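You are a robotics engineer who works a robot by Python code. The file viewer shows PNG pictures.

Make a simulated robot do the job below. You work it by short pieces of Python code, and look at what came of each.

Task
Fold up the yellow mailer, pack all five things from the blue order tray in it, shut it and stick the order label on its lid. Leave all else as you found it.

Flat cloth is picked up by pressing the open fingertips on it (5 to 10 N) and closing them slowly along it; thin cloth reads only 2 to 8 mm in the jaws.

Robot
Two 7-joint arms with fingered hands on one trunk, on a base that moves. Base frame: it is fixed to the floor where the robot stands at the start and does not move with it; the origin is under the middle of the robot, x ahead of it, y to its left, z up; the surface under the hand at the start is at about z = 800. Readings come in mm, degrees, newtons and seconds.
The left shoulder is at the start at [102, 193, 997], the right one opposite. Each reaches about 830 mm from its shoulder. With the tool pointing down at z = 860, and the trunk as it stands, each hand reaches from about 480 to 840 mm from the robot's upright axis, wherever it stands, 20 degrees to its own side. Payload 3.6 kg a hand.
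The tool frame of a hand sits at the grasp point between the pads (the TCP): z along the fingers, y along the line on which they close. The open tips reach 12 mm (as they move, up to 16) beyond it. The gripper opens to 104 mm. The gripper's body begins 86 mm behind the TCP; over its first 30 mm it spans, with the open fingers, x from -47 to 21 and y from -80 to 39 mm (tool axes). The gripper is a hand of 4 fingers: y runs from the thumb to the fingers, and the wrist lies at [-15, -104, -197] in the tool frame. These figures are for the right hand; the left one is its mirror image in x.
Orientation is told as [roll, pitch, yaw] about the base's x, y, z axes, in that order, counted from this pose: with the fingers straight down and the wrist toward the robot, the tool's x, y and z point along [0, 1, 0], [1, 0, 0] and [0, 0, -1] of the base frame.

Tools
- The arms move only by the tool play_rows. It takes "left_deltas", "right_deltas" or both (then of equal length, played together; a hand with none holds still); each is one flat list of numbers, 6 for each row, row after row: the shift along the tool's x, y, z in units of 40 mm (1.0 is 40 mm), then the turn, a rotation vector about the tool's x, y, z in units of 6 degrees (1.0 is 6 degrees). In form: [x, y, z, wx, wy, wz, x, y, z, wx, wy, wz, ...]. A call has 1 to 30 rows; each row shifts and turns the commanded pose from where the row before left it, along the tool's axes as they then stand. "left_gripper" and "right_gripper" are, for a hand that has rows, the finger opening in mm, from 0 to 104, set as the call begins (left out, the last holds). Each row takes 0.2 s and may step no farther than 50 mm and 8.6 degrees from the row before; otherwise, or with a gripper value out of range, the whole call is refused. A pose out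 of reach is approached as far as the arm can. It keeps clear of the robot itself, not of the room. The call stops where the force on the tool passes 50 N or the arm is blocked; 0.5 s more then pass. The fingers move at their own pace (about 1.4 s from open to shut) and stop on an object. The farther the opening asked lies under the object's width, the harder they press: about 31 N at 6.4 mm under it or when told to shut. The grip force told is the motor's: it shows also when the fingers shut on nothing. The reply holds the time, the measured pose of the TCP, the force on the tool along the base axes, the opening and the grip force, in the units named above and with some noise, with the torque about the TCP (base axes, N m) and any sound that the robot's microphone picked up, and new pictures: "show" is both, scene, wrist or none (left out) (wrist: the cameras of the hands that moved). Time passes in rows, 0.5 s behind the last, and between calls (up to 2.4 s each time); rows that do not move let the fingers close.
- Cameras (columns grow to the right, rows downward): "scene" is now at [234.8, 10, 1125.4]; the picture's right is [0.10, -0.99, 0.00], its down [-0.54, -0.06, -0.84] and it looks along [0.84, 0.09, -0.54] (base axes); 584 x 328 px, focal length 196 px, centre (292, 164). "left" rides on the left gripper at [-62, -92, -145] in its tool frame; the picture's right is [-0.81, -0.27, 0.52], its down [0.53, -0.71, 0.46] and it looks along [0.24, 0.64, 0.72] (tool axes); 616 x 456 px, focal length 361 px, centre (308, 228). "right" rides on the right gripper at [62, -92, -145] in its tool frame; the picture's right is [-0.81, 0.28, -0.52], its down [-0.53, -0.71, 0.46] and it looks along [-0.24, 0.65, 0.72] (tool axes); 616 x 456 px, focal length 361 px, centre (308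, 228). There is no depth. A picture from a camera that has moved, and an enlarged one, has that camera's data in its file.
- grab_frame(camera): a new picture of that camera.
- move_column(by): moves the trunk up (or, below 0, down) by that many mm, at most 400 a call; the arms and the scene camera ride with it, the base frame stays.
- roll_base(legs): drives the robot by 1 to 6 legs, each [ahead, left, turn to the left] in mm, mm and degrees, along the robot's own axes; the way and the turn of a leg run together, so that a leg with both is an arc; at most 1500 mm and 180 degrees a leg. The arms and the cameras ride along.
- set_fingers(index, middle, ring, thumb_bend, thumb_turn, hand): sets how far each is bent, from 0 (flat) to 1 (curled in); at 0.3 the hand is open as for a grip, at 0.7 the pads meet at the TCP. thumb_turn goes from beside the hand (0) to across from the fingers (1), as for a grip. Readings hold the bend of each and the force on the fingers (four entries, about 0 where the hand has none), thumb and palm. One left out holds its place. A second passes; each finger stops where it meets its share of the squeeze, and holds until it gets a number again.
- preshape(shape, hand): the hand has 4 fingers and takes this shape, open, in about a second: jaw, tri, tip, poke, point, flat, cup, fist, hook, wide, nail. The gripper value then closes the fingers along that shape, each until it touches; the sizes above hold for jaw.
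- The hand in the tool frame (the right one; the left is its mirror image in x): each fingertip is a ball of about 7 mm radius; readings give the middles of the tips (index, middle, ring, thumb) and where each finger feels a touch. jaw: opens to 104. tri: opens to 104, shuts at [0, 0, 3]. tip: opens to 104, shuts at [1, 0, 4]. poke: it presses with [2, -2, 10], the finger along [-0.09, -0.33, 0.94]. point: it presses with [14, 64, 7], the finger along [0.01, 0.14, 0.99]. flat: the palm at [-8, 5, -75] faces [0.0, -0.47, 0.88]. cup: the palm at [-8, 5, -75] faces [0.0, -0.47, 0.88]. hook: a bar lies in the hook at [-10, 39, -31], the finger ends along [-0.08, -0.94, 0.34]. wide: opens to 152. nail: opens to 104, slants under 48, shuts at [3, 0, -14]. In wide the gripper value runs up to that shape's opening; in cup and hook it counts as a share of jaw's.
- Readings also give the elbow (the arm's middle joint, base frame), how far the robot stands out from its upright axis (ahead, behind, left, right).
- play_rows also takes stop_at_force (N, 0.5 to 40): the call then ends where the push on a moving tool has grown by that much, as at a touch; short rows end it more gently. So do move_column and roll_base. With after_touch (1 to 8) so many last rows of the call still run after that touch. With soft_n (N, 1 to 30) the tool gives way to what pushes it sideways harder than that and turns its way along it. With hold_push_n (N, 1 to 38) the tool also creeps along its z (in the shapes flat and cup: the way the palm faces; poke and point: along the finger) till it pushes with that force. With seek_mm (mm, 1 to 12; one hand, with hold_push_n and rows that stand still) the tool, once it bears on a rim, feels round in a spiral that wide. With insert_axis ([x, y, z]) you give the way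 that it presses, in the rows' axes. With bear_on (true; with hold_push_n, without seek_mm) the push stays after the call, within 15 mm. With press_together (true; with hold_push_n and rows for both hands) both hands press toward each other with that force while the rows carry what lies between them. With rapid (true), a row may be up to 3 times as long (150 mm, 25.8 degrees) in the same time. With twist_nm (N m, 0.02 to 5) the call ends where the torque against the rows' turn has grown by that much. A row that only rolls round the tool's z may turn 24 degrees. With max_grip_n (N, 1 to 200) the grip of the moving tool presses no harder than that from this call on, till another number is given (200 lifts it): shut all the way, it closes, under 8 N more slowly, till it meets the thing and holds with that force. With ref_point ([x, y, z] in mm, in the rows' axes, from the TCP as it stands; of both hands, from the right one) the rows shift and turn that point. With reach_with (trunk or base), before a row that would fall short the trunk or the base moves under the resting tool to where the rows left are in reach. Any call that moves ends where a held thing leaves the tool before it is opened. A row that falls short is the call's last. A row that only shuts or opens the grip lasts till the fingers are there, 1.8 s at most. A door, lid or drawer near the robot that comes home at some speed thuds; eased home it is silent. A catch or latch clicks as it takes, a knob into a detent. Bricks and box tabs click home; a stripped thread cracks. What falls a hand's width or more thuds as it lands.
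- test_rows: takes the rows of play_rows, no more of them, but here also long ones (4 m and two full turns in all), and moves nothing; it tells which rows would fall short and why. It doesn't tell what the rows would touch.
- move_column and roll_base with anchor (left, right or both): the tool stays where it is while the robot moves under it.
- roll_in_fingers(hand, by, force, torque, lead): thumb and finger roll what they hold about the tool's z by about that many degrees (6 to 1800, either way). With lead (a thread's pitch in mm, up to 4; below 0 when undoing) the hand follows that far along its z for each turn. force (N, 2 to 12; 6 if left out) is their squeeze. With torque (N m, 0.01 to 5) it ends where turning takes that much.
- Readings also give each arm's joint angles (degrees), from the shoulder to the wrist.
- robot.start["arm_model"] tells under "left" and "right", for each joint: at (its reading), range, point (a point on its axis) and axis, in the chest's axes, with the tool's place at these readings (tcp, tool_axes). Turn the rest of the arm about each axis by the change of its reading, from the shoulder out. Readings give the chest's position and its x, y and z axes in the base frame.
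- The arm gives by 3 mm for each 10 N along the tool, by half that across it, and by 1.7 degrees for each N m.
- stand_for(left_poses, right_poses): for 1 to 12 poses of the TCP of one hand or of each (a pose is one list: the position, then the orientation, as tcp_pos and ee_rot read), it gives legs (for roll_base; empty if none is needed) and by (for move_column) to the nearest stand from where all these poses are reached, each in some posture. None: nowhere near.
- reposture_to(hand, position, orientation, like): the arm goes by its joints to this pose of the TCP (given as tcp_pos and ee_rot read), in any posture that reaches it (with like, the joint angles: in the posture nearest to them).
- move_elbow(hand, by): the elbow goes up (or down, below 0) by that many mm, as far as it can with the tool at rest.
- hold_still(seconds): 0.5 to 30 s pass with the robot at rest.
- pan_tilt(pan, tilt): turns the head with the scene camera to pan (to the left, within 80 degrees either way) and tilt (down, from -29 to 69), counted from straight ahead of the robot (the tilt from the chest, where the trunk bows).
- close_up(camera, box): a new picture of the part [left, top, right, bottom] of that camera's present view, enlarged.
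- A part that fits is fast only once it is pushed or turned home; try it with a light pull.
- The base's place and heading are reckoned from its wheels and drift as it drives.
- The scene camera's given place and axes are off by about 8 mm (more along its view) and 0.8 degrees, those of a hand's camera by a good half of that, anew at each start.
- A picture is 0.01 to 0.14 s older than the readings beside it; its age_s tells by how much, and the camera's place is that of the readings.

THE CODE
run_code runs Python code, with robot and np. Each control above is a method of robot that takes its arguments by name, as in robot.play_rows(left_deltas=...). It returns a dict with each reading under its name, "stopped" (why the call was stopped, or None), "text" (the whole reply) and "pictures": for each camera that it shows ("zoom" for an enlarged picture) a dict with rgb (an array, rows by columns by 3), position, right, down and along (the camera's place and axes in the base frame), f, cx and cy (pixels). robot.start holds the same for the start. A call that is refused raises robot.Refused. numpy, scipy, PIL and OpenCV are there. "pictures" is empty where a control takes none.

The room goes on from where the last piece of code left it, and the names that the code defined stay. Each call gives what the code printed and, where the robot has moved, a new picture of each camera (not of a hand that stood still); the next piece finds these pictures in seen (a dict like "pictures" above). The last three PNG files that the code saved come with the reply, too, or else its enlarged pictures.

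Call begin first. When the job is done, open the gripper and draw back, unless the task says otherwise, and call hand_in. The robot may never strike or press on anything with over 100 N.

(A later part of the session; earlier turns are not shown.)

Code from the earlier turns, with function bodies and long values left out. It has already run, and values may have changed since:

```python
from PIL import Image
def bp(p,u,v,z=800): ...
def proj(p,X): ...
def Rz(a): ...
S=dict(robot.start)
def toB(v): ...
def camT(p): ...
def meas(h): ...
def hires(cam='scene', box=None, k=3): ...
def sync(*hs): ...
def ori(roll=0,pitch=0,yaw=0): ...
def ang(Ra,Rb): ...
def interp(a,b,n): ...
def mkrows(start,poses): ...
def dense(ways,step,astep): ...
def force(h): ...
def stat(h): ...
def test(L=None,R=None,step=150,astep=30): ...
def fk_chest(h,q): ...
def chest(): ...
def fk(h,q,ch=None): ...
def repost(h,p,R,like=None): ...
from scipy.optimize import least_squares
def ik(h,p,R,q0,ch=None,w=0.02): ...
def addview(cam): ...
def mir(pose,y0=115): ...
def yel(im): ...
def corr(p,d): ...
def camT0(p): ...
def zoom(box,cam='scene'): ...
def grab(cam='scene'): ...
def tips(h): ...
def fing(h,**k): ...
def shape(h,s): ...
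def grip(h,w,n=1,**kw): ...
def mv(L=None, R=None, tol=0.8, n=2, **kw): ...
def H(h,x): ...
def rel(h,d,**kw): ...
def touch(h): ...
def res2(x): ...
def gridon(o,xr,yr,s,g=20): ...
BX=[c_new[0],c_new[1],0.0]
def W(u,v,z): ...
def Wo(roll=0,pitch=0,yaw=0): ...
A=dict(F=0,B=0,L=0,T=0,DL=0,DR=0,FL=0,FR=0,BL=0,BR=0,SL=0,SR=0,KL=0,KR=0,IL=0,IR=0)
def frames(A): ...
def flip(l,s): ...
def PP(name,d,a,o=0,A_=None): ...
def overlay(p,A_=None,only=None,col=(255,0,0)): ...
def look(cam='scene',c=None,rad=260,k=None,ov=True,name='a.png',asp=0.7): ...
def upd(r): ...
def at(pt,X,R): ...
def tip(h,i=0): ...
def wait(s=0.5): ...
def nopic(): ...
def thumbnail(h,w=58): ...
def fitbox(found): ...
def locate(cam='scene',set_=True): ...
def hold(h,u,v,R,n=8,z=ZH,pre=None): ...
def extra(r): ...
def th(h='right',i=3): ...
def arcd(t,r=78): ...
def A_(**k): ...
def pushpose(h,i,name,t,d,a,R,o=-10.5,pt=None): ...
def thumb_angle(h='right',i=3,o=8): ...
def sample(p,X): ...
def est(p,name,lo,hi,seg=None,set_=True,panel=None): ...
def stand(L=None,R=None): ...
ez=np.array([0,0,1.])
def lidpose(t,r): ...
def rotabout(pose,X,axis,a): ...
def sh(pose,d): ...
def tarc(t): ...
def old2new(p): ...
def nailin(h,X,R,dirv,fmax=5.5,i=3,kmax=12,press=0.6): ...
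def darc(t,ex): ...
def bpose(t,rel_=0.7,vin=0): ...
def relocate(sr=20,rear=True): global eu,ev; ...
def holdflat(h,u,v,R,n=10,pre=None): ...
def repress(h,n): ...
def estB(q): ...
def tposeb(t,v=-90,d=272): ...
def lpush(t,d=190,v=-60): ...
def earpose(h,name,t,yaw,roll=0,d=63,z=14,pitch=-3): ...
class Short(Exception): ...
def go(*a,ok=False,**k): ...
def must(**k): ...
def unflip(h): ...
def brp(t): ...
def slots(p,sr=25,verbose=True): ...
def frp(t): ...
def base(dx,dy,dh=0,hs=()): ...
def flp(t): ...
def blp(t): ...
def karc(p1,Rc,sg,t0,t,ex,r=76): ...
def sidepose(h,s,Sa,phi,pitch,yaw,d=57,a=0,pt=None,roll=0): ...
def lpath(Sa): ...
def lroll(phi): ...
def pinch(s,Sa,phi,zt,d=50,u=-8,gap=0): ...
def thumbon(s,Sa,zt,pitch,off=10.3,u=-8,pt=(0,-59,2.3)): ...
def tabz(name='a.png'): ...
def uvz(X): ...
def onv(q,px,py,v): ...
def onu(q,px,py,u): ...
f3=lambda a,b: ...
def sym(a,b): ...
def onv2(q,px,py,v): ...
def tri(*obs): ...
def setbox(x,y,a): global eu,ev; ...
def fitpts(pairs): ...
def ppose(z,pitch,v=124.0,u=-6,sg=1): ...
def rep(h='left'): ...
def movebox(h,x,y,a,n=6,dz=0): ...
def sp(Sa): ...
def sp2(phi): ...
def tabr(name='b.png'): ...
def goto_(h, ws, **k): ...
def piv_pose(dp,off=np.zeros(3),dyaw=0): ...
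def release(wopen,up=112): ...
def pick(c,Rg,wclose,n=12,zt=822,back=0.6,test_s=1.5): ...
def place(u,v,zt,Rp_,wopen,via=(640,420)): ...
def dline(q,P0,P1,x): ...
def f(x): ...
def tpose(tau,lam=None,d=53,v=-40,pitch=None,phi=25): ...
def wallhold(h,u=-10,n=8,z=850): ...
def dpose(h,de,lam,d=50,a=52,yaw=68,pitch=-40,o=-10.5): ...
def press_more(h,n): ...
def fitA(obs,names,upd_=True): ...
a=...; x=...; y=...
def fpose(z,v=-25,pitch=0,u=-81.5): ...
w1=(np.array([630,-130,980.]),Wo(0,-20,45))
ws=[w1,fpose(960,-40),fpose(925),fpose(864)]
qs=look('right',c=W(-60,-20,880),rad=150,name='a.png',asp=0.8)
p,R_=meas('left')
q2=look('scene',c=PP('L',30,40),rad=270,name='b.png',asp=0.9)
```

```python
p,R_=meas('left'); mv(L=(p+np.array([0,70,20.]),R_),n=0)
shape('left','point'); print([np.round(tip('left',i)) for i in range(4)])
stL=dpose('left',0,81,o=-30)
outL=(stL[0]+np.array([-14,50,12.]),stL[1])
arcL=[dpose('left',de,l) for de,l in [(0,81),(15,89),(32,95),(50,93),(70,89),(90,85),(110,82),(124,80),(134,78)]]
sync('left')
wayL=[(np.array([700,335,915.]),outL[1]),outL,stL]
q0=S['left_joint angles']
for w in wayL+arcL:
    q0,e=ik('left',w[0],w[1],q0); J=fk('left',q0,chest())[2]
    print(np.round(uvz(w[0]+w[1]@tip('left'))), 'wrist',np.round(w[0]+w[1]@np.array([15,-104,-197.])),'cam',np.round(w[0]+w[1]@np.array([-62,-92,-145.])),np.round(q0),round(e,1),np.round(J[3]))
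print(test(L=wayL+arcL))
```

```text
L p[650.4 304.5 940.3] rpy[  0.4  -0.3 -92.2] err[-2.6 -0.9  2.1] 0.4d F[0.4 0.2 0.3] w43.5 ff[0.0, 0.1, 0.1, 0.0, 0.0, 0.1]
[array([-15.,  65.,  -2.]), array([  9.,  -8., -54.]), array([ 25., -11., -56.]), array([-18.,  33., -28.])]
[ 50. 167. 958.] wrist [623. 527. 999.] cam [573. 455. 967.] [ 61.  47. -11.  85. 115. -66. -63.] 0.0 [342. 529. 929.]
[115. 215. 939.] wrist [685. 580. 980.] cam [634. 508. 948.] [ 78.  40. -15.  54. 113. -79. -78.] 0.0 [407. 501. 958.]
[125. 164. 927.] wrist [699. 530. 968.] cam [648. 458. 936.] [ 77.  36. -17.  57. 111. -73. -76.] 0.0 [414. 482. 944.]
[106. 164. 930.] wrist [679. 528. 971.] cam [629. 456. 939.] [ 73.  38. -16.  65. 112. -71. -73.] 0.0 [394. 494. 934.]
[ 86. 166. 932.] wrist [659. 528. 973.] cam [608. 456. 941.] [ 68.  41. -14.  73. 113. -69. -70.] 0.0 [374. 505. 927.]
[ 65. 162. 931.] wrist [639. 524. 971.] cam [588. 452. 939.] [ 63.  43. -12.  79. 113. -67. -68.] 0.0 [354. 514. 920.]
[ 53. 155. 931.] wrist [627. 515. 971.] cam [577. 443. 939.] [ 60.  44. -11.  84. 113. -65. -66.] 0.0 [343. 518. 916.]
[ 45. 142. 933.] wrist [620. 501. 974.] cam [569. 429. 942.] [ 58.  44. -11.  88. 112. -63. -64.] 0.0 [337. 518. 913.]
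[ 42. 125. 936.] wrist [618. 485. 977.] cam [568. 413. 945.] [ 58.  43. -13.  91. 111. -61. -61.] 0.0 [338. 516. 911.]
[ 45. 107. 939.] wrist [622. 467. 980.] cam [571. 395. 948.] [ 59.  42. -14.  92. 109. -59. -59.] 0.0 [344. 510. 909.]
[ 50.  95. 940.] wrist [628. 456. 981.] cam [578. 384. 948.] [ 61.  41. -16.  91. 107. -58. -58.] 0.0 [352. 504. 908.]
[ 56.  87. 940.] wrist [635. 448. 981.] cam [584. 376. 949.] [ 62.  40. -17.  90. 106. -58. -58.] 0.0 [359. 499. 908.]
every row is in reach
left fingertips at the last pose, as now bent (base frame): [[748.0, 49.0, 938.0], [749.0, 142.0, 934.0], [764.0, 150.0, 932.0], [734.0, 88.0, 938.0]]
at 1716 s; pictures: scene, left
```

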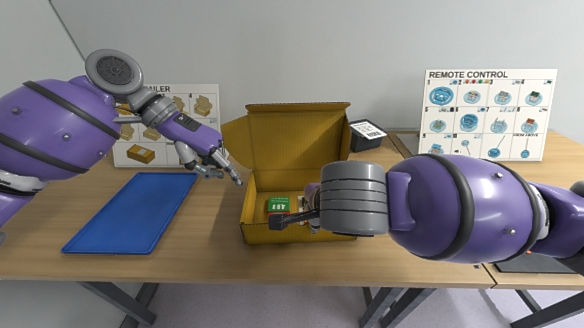

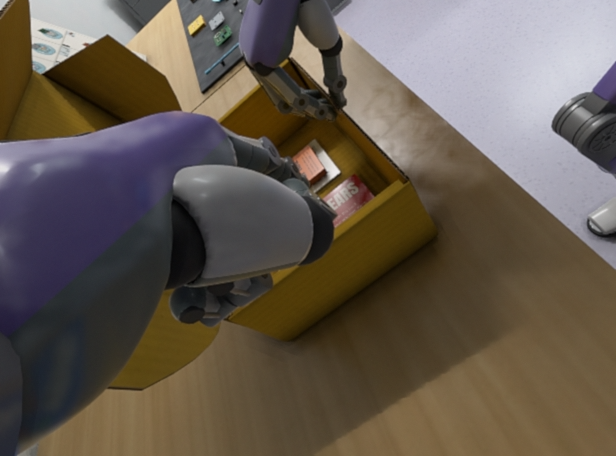

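```python
wayL[0]=(np.array([690,390,915.]),outL[1])
mv(L=wayL,n=1,step=25)
for de,l in [(0,81),(15,89),(32,95),(50,93)]:
    r=go(L=dpose('left',de,l),keep=True,ok=True,step=8)
A['DL']=46; A['L']=93-A['B']
print(stat('right'))
q2=look('scene',c=PP('L',50,50),rad=250,name='b.png',asp=0.9); ql=look('left',c=W(30,80,950),rad=200,name='a.png',asp=0.9)
```

```text
L p[775.2 337.9 883. ] rpy[ -0.1 -39.6 -63.9] err[-0.1  0.3 -0.8] 0.4d F[-0.1 -0.1 -0.9] w0.2 ff[0.0, 0.0, 0.1, 0.0, 0.0, 0.0]
L p[755.3 335.4 889.9] rpy[  0.2 -40.2 -64.2] err[-0.4  0.1 -0.3] 0.3d F[-0.3  0.  -1.2] w0.2 ff[0.7, 0.0, 0.0, 0.0, 0.1, 0.0]
L p[735.9 335.1 894.2] rpy[  0.1 -40.2 -64. ] err[0.7 0.2 1.6] 0.3d F[ 1.7 -0.3 -1.1] w0.2 ff[1.2, 0.1, 0.0, 0.0, 0.1, 0.0]
L p[715.8 331.7 889.6] rpy[ -0.  -40.4 -63.8] err[1.2 0.4 0.1] 0.5d F[2.6 0.9 1. ] w0.2 ff[2.1, 0.0, 0.1, 0.0, 0.0, 0.1]
L p[703.5 324.3 888.8] rpy[ -0.  -40.4 -63.7] err[-0.   1.2 -0.6] 0.6d F[2.4 2.7 1. ] w96.0 ff[3.1, 0.0, 0.0, 0.0, 0.0, 0.0]
R p[588.1  83.6 863.5] rpy[-0.2  0.   4.2] err[0.8 0.3 6.7] 0.5d F[-2.9 -1.8 11.9] w0.0 ff[12.3, 7.6, 3.3, 0.1, 24.9, 0.0]
at 1724 s; pictures: scene, left, b.png, a.png
```

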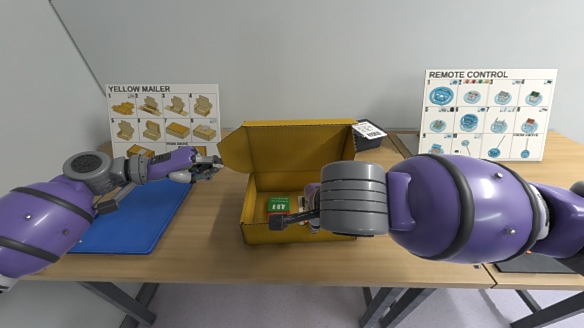

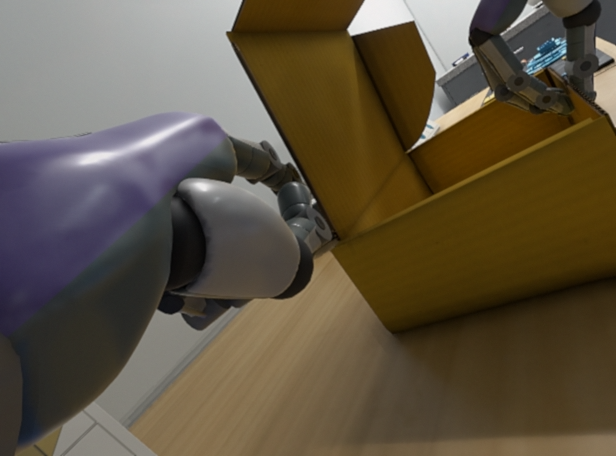

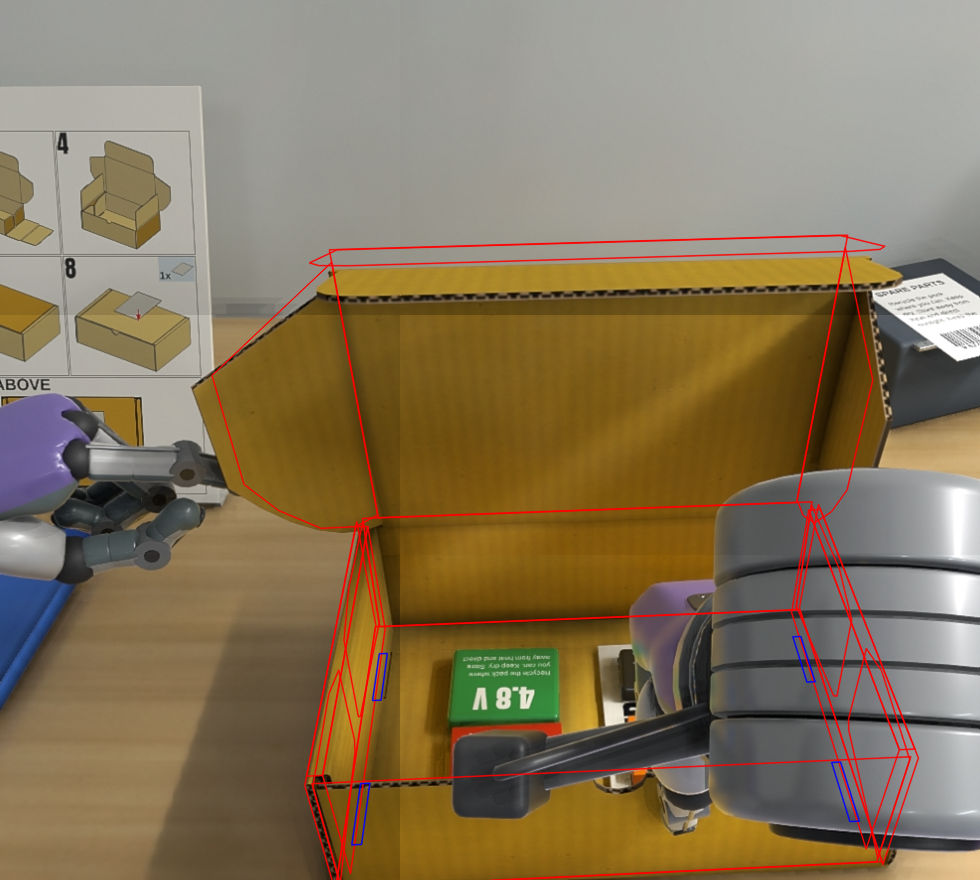

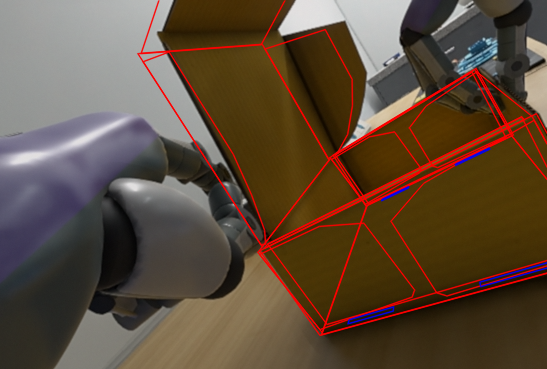

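```python
for de,l in [(68,95),(88,89),(108,84)]:
    r=go(L=dpose('left',de,l),keep=True,ok=True,step=8)
ws=[dpose('left',de,l) for de,l in [(120,82),(131,80),(131,80),(120,82),(105,84),(88,85),(72,85)]]
r=go(L=ws,keep=True,ok=True,step=12)
p,R_=meas('left'); mv(L=(p+np.array([-25,45,15.]),R_),n=0)
A['DL']=87; A['L']=84-A['B']
print(stat('right'))
q2=look('scene',c=PP('L',50,10),rad=260,name='b.png',asp=0.9); ql=look('left',c=W(30,80,950),rad=200,name='a.png',asp=0.9)
```

```text
L p[690.6 309.8 888.2] rpy[  0.1 -40.  -63.9] err[0.1 0.6 0.3] 0.3d F[1.9 2.4 0.4] w96.0 ff[2.9, 0.0, 0.0, 0.0, 0.1, 0.0]
L p[688.7 293.5 892.4] rpy[  0.3 -40.  -64.2] err[-1.   0.5 -0.2] 0.2d F[-0.1  1.8 -0.9] w96.0 ff[2.4, 0.0, 0.0, 0.0, 0.0, 0.0]
L p[696.1 276.8 896.6] rpy[  0.4 -40.  -64.4] err[-0.2  0.1 -1.6] 0.3d F[-0.8  2.8 -0.9] w0.0 ff[2.1, 0.0, 0.0, 0.0, 0.1, 0.1]
L p[698.9 309.6 894.8] rpy[  0.3 -40.1 -64.5] err[-0.1  1.8 -0.3] 0.3d F[-0.  -0.7  0.4] w0.0 ff[0.0, 0.0, 0.0, 0.0, 0.0, 0.0]
L p[673.9 353.9 909.6] rpy[  0.4 -40.  -64.5] err[ 0.1 -0.7 -0.2] 0.1d F[-0.7  0.6  0.1] w0.0 ff[0.1, 0.0, 0.0, 0.0, 0.0, 0.1]
R p[588.   85.1 862.2] rpy[-0.  -0.1  4.2] err[0.6 1.8 5.4] 0.7d F[ 1.   3.2 10.4] w0.0 ff[14.5, 7.6, 3.4, 0.0, 23.2, 0.0]
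at 1730 s; pictures: scene, left, b.png, a.png
```

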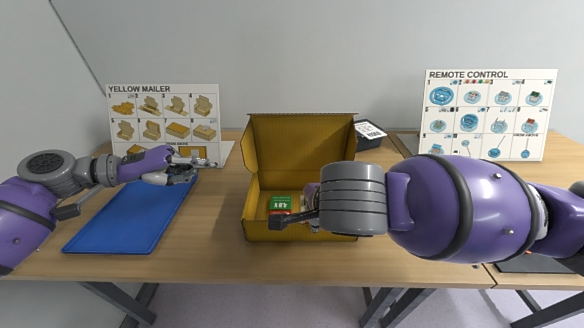

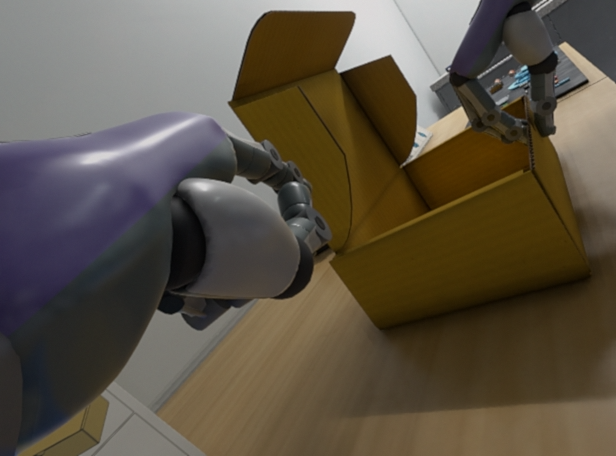

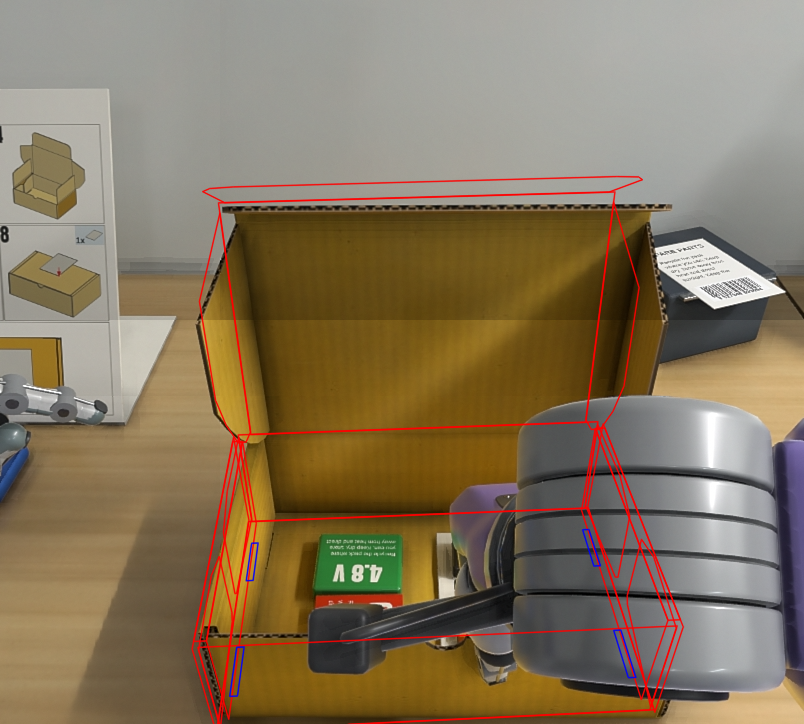

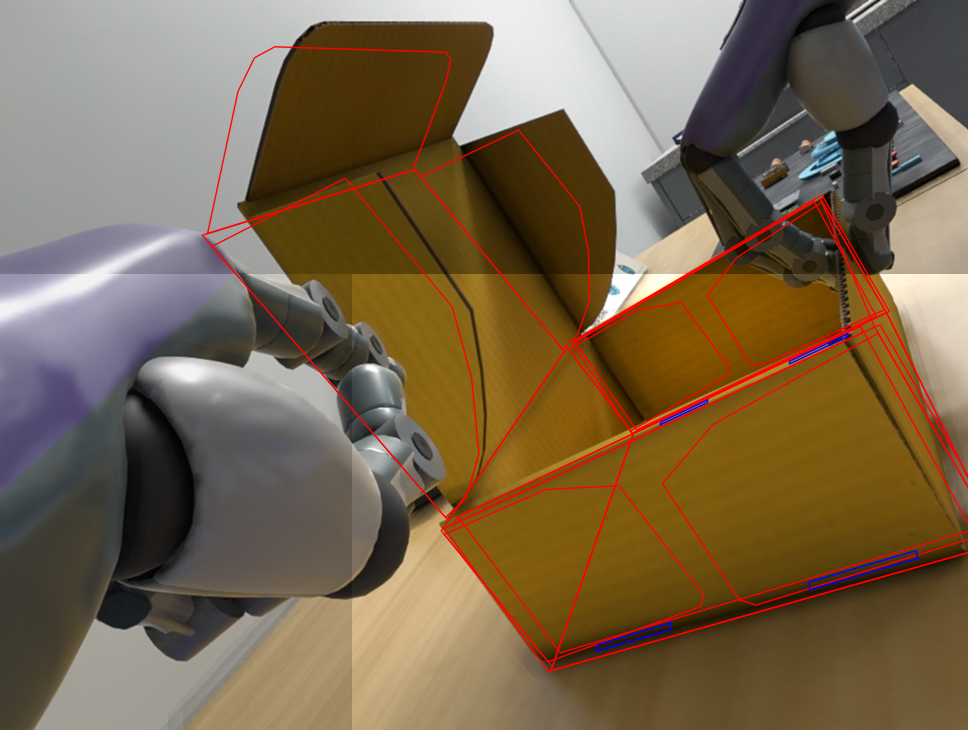

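```python
def fitAll(obs,names):
    b0=list(BX)
    def f(x):
        BX[:]=list(x[:3]); A2=dict(A); A2.update(dict(zip(names,x[3:]))); res=[]
        for o in obs:
            q,u,v,pan=o[:4]
            P=(lambda c: W(*c)) if pan=='W' else (lambda c: PP(pan,c[0],c[1],-1.5,A2))
            sc=np.linalg.norm(P(o[4])-q['position'])/q['f']
            if len(o)==5: res+=list((np.array(proj(q,P(o[4])))-[u,v])*sc)
            else:
                a=np.array(proj(q,P(o[4]))); b=np.array(proj(q,P(o[5]))); t=(b-a)/np.linalg.norm(b-a)
                res.append(((np.array([u,v])-a)@np.array([-t[1],t[0]]))*sc)
        return np.array(res)
    s=least_squares(f,b0+[A[n] for n in names]); setbox(*s.x[:3]); A.update(dict(zip(names,[float(x) for x in s.x[3:]])))
    print({n:round(A[n],1) for n in names},'lam',round(A['B']+A['L'],1),'res',np.round(s.fun,1))
pl=grab('left')
fitAll([(pl,381,329,'W',(83,127,799.6)),(pl,591,276,'W',(-83,127,799.6)),(pl,529,170,'W',(-83,127,881)),(q2,202,634,'W',(-84,127,881)),
 (ql,379,173,'DL',(68,-128)),(ql,472,310,'DL',(68,-68)),(q2,199,322,'DL',(68,-128)),(q2,215,412,'DL',(68,-68)),(ql,238,203,'L',(159,114.5)),
 (ql,563,110,'DR',(68,128)),(q2,666,320,'DR',(68,128)),(q2,440,208,'T',(74,-90),(74,90)),(ql,400,23,'T',(74,-90),(74,90)),(ql,454,138,'L',(159,-112))],['L','T','DR','DL'])
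Image.fromarray(overlay(ql)).save('a.png'); Image.fromarray(overlay(q2)).save('b.png')
```

```text
BX [669.8 105.1  -0.1]
{'L': 5.7, 'T': 65.4, 'DR': 95.2, 'DL': 79.8} lam 91.7 res [ 0.6  0.3  3.7  0.6  2.1 -0.5 -0.5  1.  -1.4  4.3 -2.1  5.8  2.1  0.6  3.6  0.2  1.4  2.8  0.3  2.2  0.1  3.3  0.7 -1.  -1.2  0.9]
at 1730 s; pictures: a.png, b.png
```

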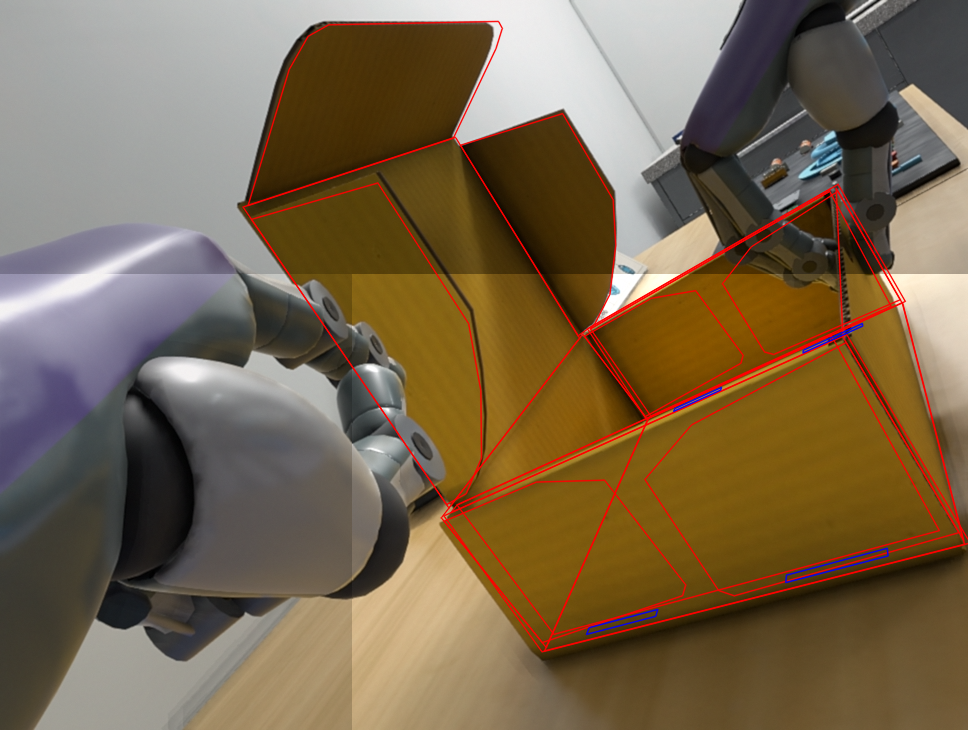

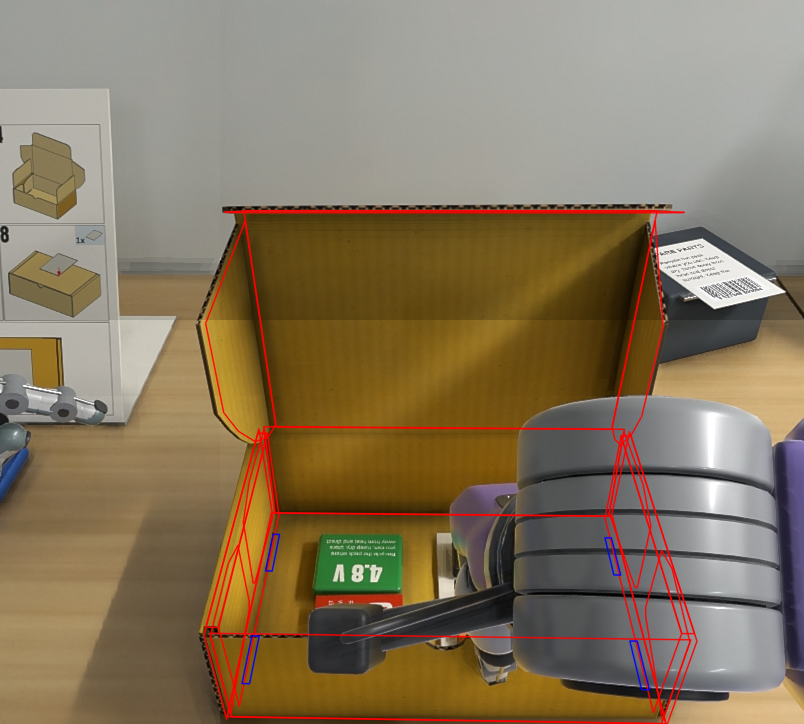

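```python
q3=hires('scene',[232,105,372,250],6); Image.fromarray(q3['rgb']).save('a.png'); Image.fromarray(overlay(q3)).save('b.png')
```

```text
at 1730 s; pictures: a.png, b.png
```

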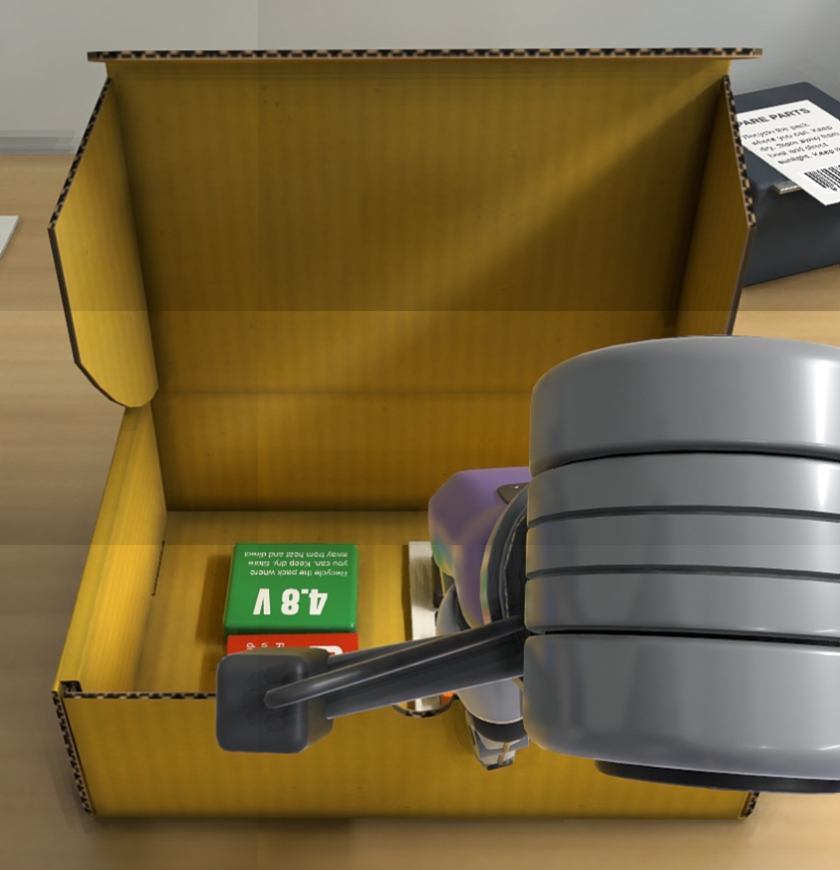

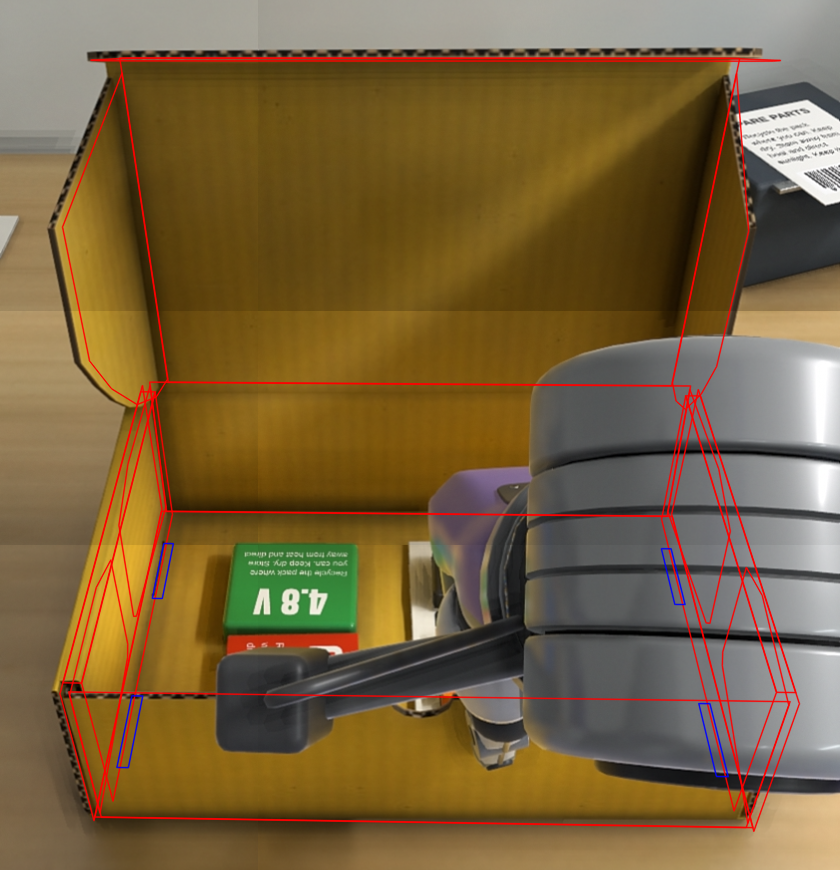

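```python
fitAll([(q3,86,816,'W',(-84,128,799.6)),(q3,752,817,'W',(-84,-128,799.6)),(q3,53,690,'W',(-84,128.5,881)),(q3,167,511,'W',(81,117,802.5)),(q3,350,391,'L',(0,-90),(0,90)),
 (q3,110,76,'DL',(2,-152)),(q3,728,76,'DR',(2,152)),(q3,53,228,'DL',(68,-128)),(q3,78,362,'DL',(68,-68)),(q3,753,222,'DR',(68,128)),(q3,420,54,'T',(74,-90),(74,90))],['B','L','T','DR','DL'])
Image.fromarray(overlay(q3)).save('b.png'); Image.fromarray(overlay(ql)).save('a.png')
```

```text
BX [675.1 107.7   1.1]
{'B': 94.0, 'L': -4.6, 'T': 67.6, 'DR': 93.1, 'DL': 81.3} lam 89.3 res [ 0.7  1.3 -0.1  0.3 -0.9 -0.5  2.  -1.3 -0.5 -1.9  1.2  0.1 -0.5 -0.3 -1.2  0.4  0.7 -0.  -0.2  0. ]
at 1730 s; pictures: b.png, a.png
```

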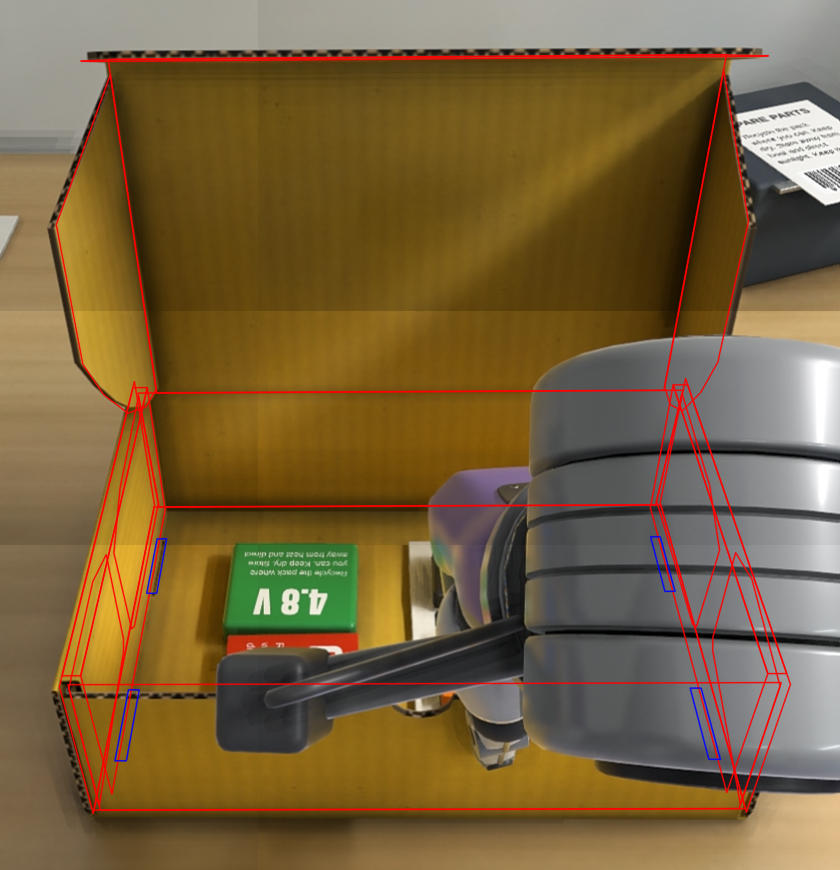

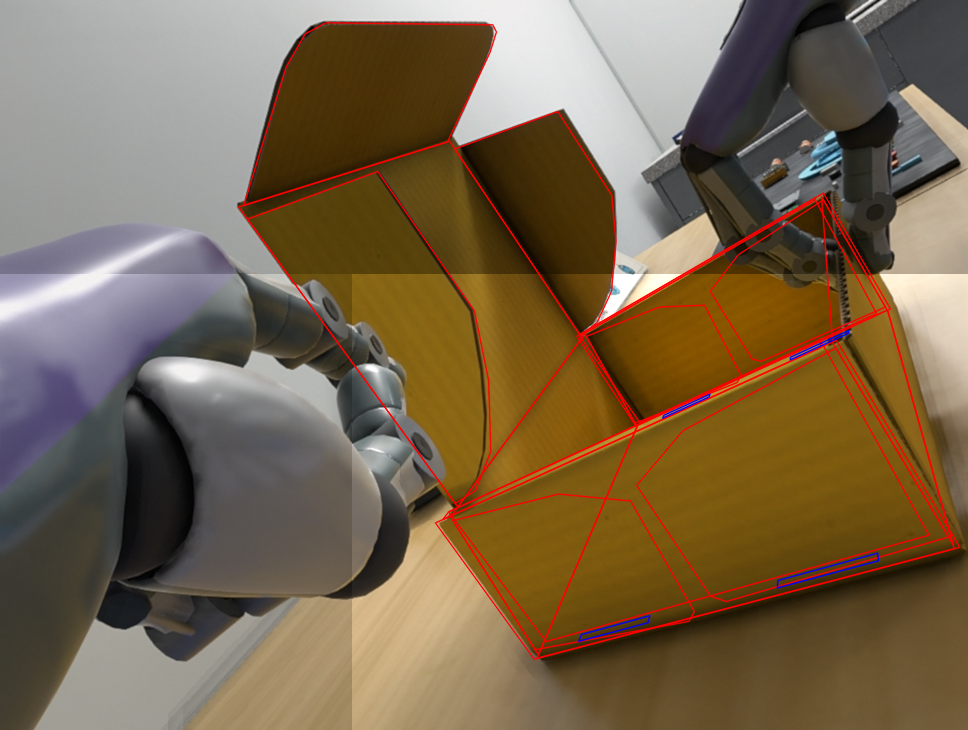

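```python
setbox(673.5,107.6,1.1); A['B']=92; A['L']=-2.5
press_more('right',14)
sync('left')
mv(L=[dpose('left',68,89),dpose('left',82,89)],n=1,step=20)
ws=[dpose('left',de,l) for de,l in [(100,87),(115,85),(127,83),(137,82),(137,82),(127,83),(110,85),(90,86),(72,86)]]
r=go(L=ws,keep=True,ok=True,step=14)
p,R_=meas('left'); mv(L=(p+np.array([-25,45,15.]),R_),n=0)
A['DL']=87; A['L']=85-A['B']
print(stat('right'))
q3=hires('scene',[232,100,372,250],6); Image.fromarray(overlay(q3)).save('b.png'); ql=look('left',c=W(30,80,950),rad=200,name='a.png',asp=0.9)
```

```text
BX [673.5 107.6   1.1]
R p[588.  85. 862.] rpy[-0.  -0.2  4.2] err[0.7 1.7 6.8] 0.7d F[ 1.6  3.  14. ] w0.0 ff[14.6, 7.6, 3.3, 0.1, 23.9, 0.0]
L p[697.  289.7 892.7] rpy[ -0.3 -40.  -66.5] err[ 0.1 -0.3  0.3] 0.3d F[-0.5 -0.1  0.1] w0.0 ff[0.1, 0.0, 0.0, 0.0, 0.1, 0.1]
L p[703.7 296.7 894.3] rpy[ -0.4 -40.1 -66.4] err[ 0.4 -1.6 -0.2] 0.4d F[-0.4 -0.3  0.1] w0.0 ff[0.1, 0.0, 0.0, 0.0, 0.0, 0.0]
L p[677.7 340.6 909.2] rpy[ -0.3 -40.1 -66.4] err[-1.  -1.1 -0.1] 0.1d F[ 0.3  0.3 -0.1] w0.0 ff[0.0, 0.1, 0.0, 0.0, 0.0, 0.1]
R p[589.4  84.3 863. ] rpy[-0.1 -0.2  4.1] err[2.  1.  7.8] 0.7d F[ 1.   2.  12.8] w0.0 ff[14.5, 7.9, 2.8, 0.0, 23.7, 0.0]
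at 1736 s; pictures: scene, left, b.png, a.png
```

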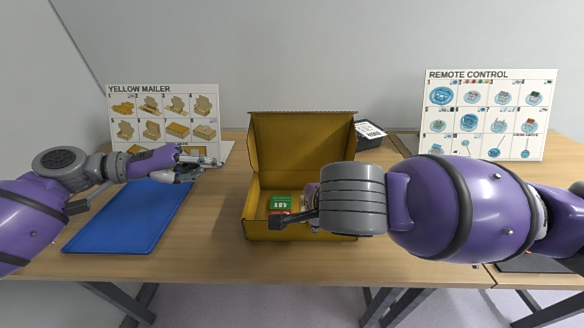

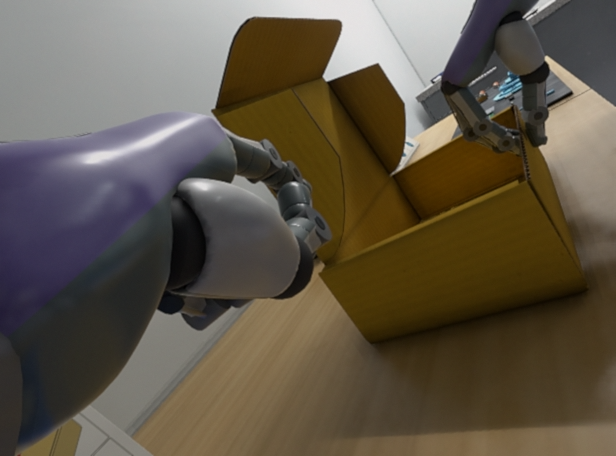

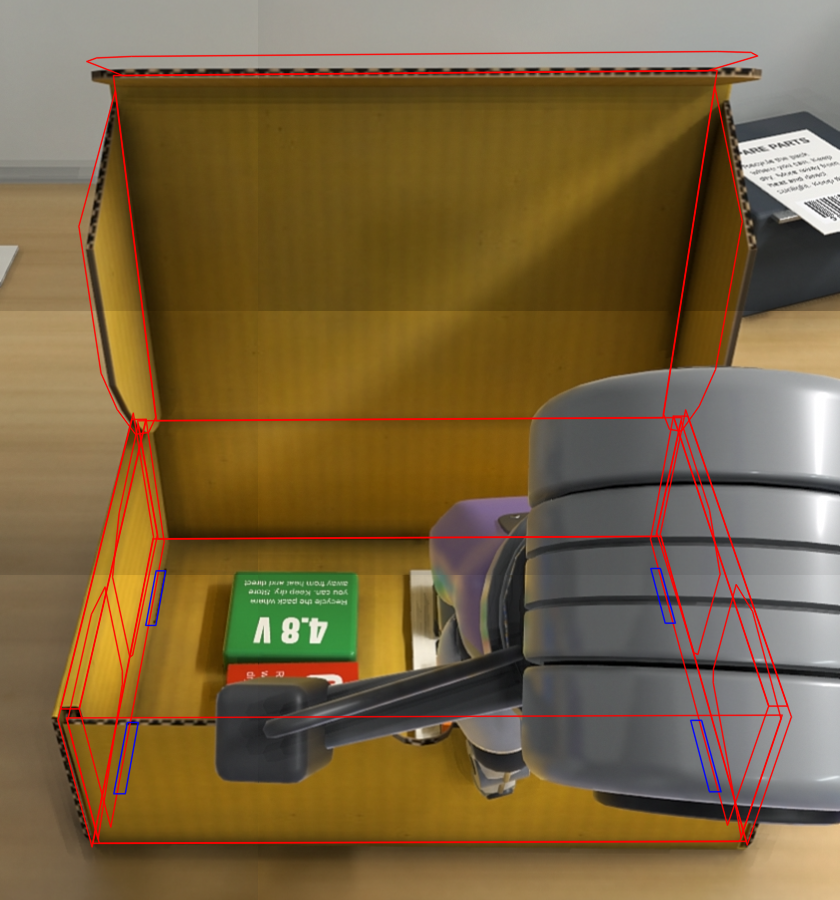

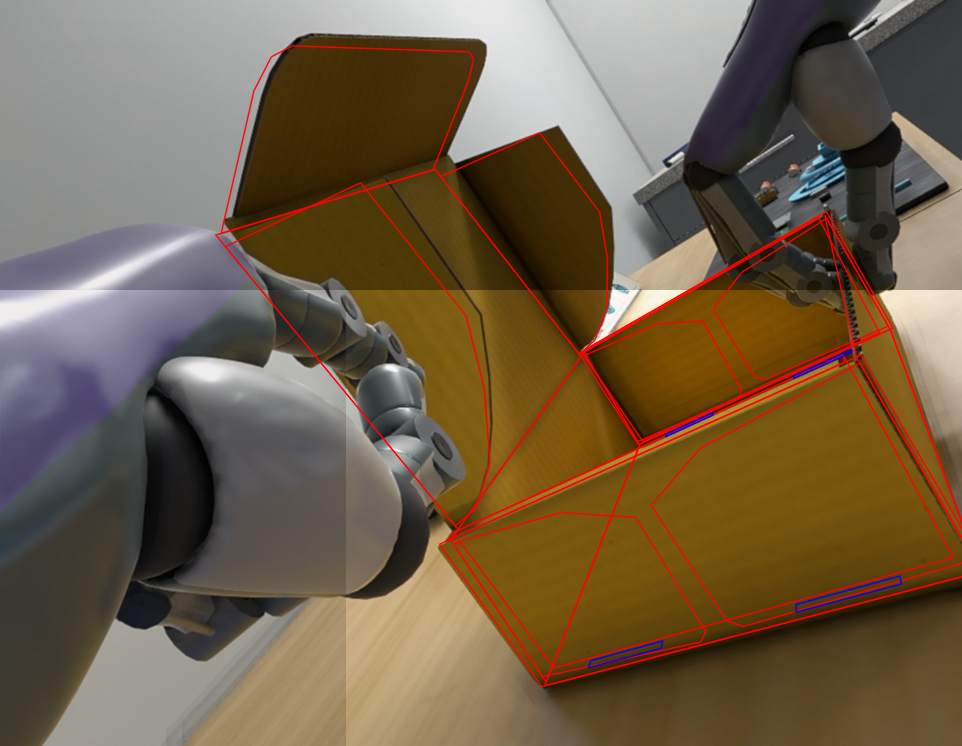

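```python
fitAll([(q3,86,846,'W',(-84,128,799.6)),(q3,752,846,'W',(-84,-128,799.6)),(q3,54,718,'W',(-84,128.5,881)),(q3,167,540,'W',(81,117,802.5)),(q3,350,420,'L',(0,-90),(0,90)),
 (q3,114,102,'DL',(2,-152)),(q3,725,101,'DR',(2,152)),(q3,91,247,'DL',(68,-128)),(q3,113,388,'DL',(68,-68)),(q3,753,245,'DR',(68,128)),(q3,420,73,'T',(74,-90),(74,90))],['B','L','T','DR','DL'])
Image.fromarray(overlay(q3)).save('b.png'); Image.fromarray(overlay(ql)).save('a.png')
```

```text
BX [675.2 107.3   1. ]
{'B': 94.0, 'L': -5.9, 'T': 67.6, 'DR': 92.8, 'DL': 92.2} lam 88.0 res [ 0.8  0.8  0.   0.3 -1.2 -0.2  2.2 -1.2 -0.4 -2.4  1.   0.6 -0.4 -0.2 -0.2  0.2  0.2 -0.  -1.  -0. ]
at 1736 s; pictures: b.png, a.png
```

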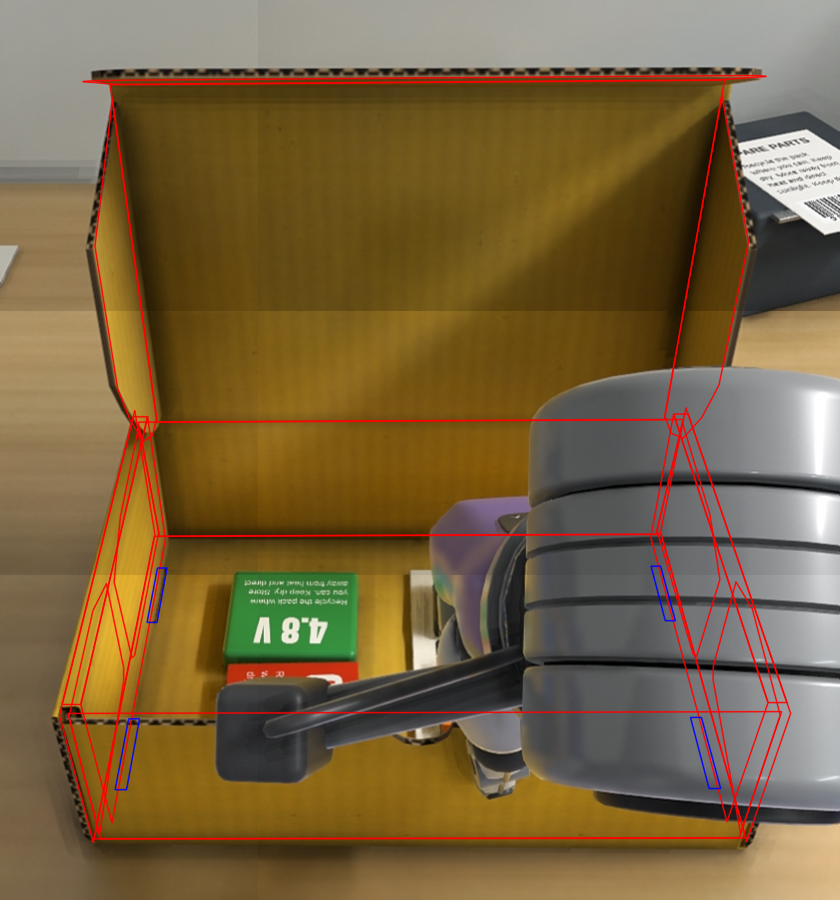

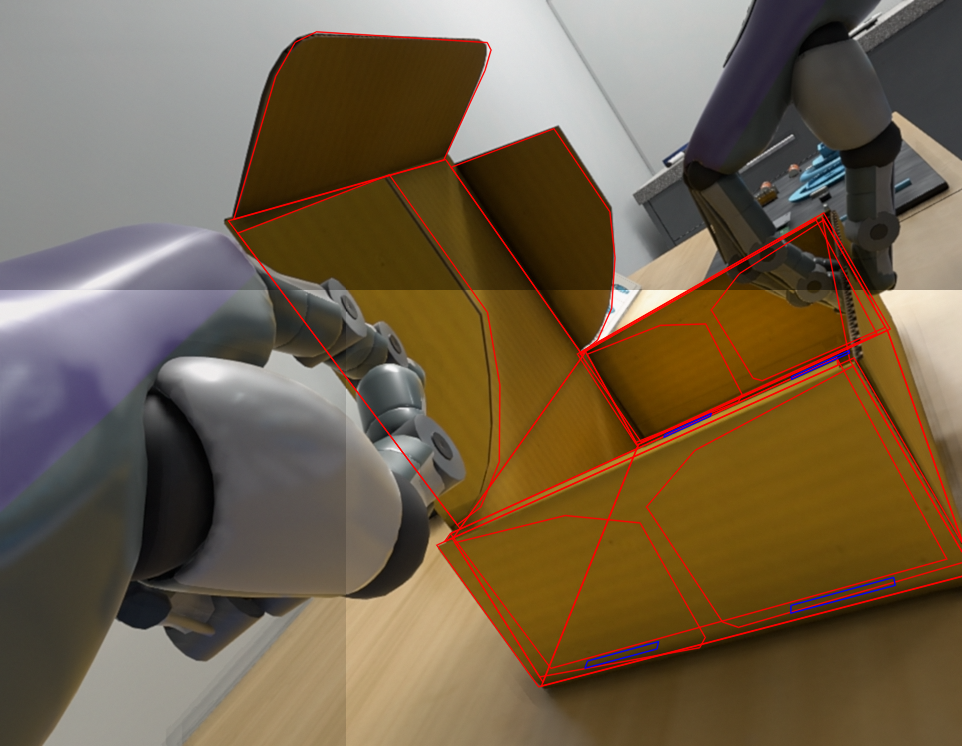

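```python
setbox(673.5,107.4,1.0); A['B']=92; A['L']=-4
RLh=Wo(0,-18,-90)
def lpose(z,u=-48,v=123): return at(tip('left'),W(u,v,z),RLh)
sync('left')
print(test(L=[lpose(935,-30,170),lpose(915),lpose(889)]))
mv(L=[lpose(935,-30,170),lpose(915),lpose(897)],n=2,step=25)
print(np.round([uvz(x) for x in tips('left')],1))
q3=look('scene',c=W(-48,123,890),rad=70,name='b.png',asp=0.9); ql=look('left',c=W(-48,123,885),rad=80,name='a.png',asp=0.9)
```

```text
BX [673.5 107.4   1. ]
every row is in reach
left fingertips at the last pose, as now bent (base frame): [[658.0, 95.0, 890.0], [697.0, 173.0, 923.0], [714.0, 174.0, 927.0], [662.0, 134.0, 906.0]]
L p[635.4 291.7 878.3] rpy[ -0.2 -18.  -89. ] err[-0.8  1.7  1.1] 0.2d F[-0.2 -0.1 -0.1] w0.0 ff[0.1, 0.0, 0.1, 0.0, 0.0, 0.1]
[[-48.8 124.7 898.1]
 [-26.2 208.4 930.2]
 [ -8.7 213.9 935. ]
 [-53.3 164.3 913.9]]
at 1740 s; pictures: scene, left, b.png, a.png
```

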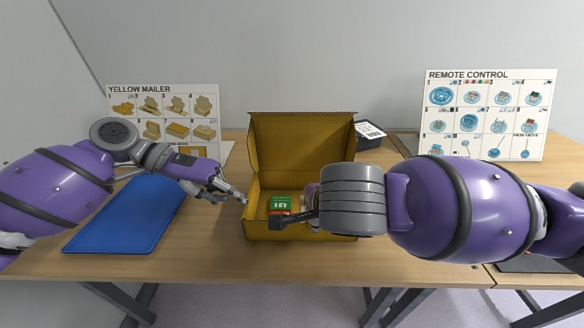

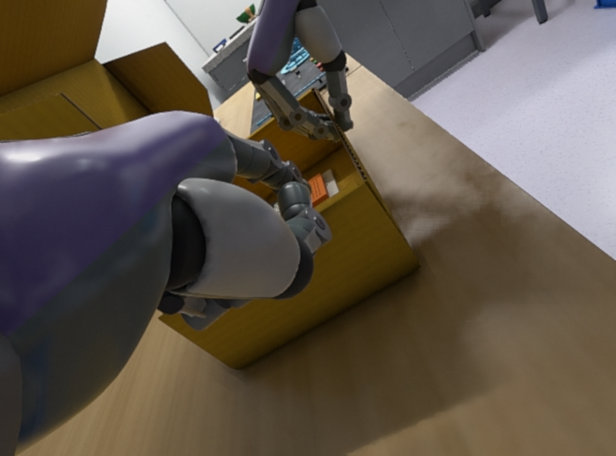

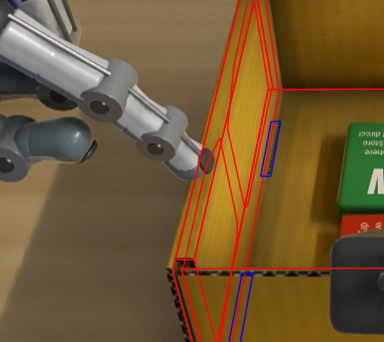

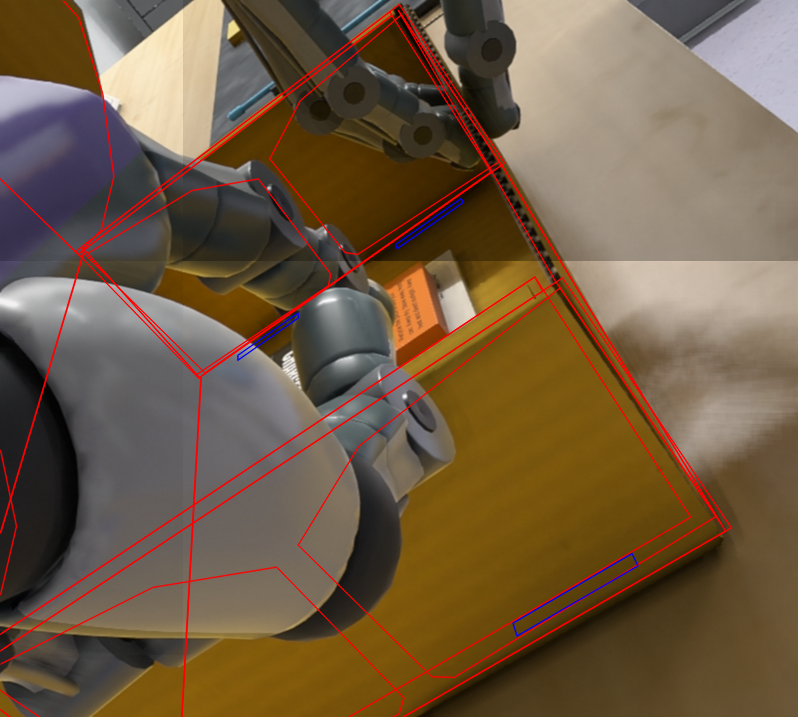

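```python
r=upd(robot.play_rows(left_deltas=[0.]*6,max_grip_n=40))
go(L=lpose(884,v=122),step=2,stop_at_force=3,quiet=True)
rep('left'); sync('left')
press_more('left',12); rep('left')
print(np.round([uvz(x) for x in tips('left')],1))
q3=look('scene',c=W(-48,123,890),rad=70,name='b.png',asp=0.9,ov=False); qr=look('right',c=W(-48,123,885),rad=60,name='a.png',asp=0.9,ov=False)
```

```text
>> stopped in row 8 (left hand): FORCE
[0.29, 1.0, 1.0, 0.98, 0.87] [-18.5, 30.6, -27.4] [[-47.5, 121.8, 886.9], [-25.0, 205.7, 918.5], [-7.6, 211.2, 923.4], [-52.0, 161.5, 902.3]] [2.3, 0.1, 0.1, 0.0, 0.0, 0.0] [-0.5 -0.5  2.9]
L p[636.8 287.7 863.2] rpy[  0.2 -19.6 -89.2] err[-0.2 -1.   5. ] 1.2d F[-0.8  2.6 12.7] w0.0 ff[12.0, 0.1, 0.1, 0.0, 0.1, 0.0]
[0.27, 1.0, 1.0, 0.98, 0.87] [-18.5, 30.6, -27.4] [[-47.4, 121.1, 884.8], [-25.2, 205.8, 914.5], [-7.8, 211.5, 919.2], [-52.2, 161.3, 899.2]] [12.0, 0.1, 0.1, 0.0, 0.1, 0.0] [-0.8  2.6 12.7]
[[-47.4 121.1 884.8]
 [-25.2 205.8 914.5]
 [ -7.8 211.5 919.2]
 [-52.2 161.3 899.2]]
at 1746 s; pictures: scene, left, b.png, a.png
```

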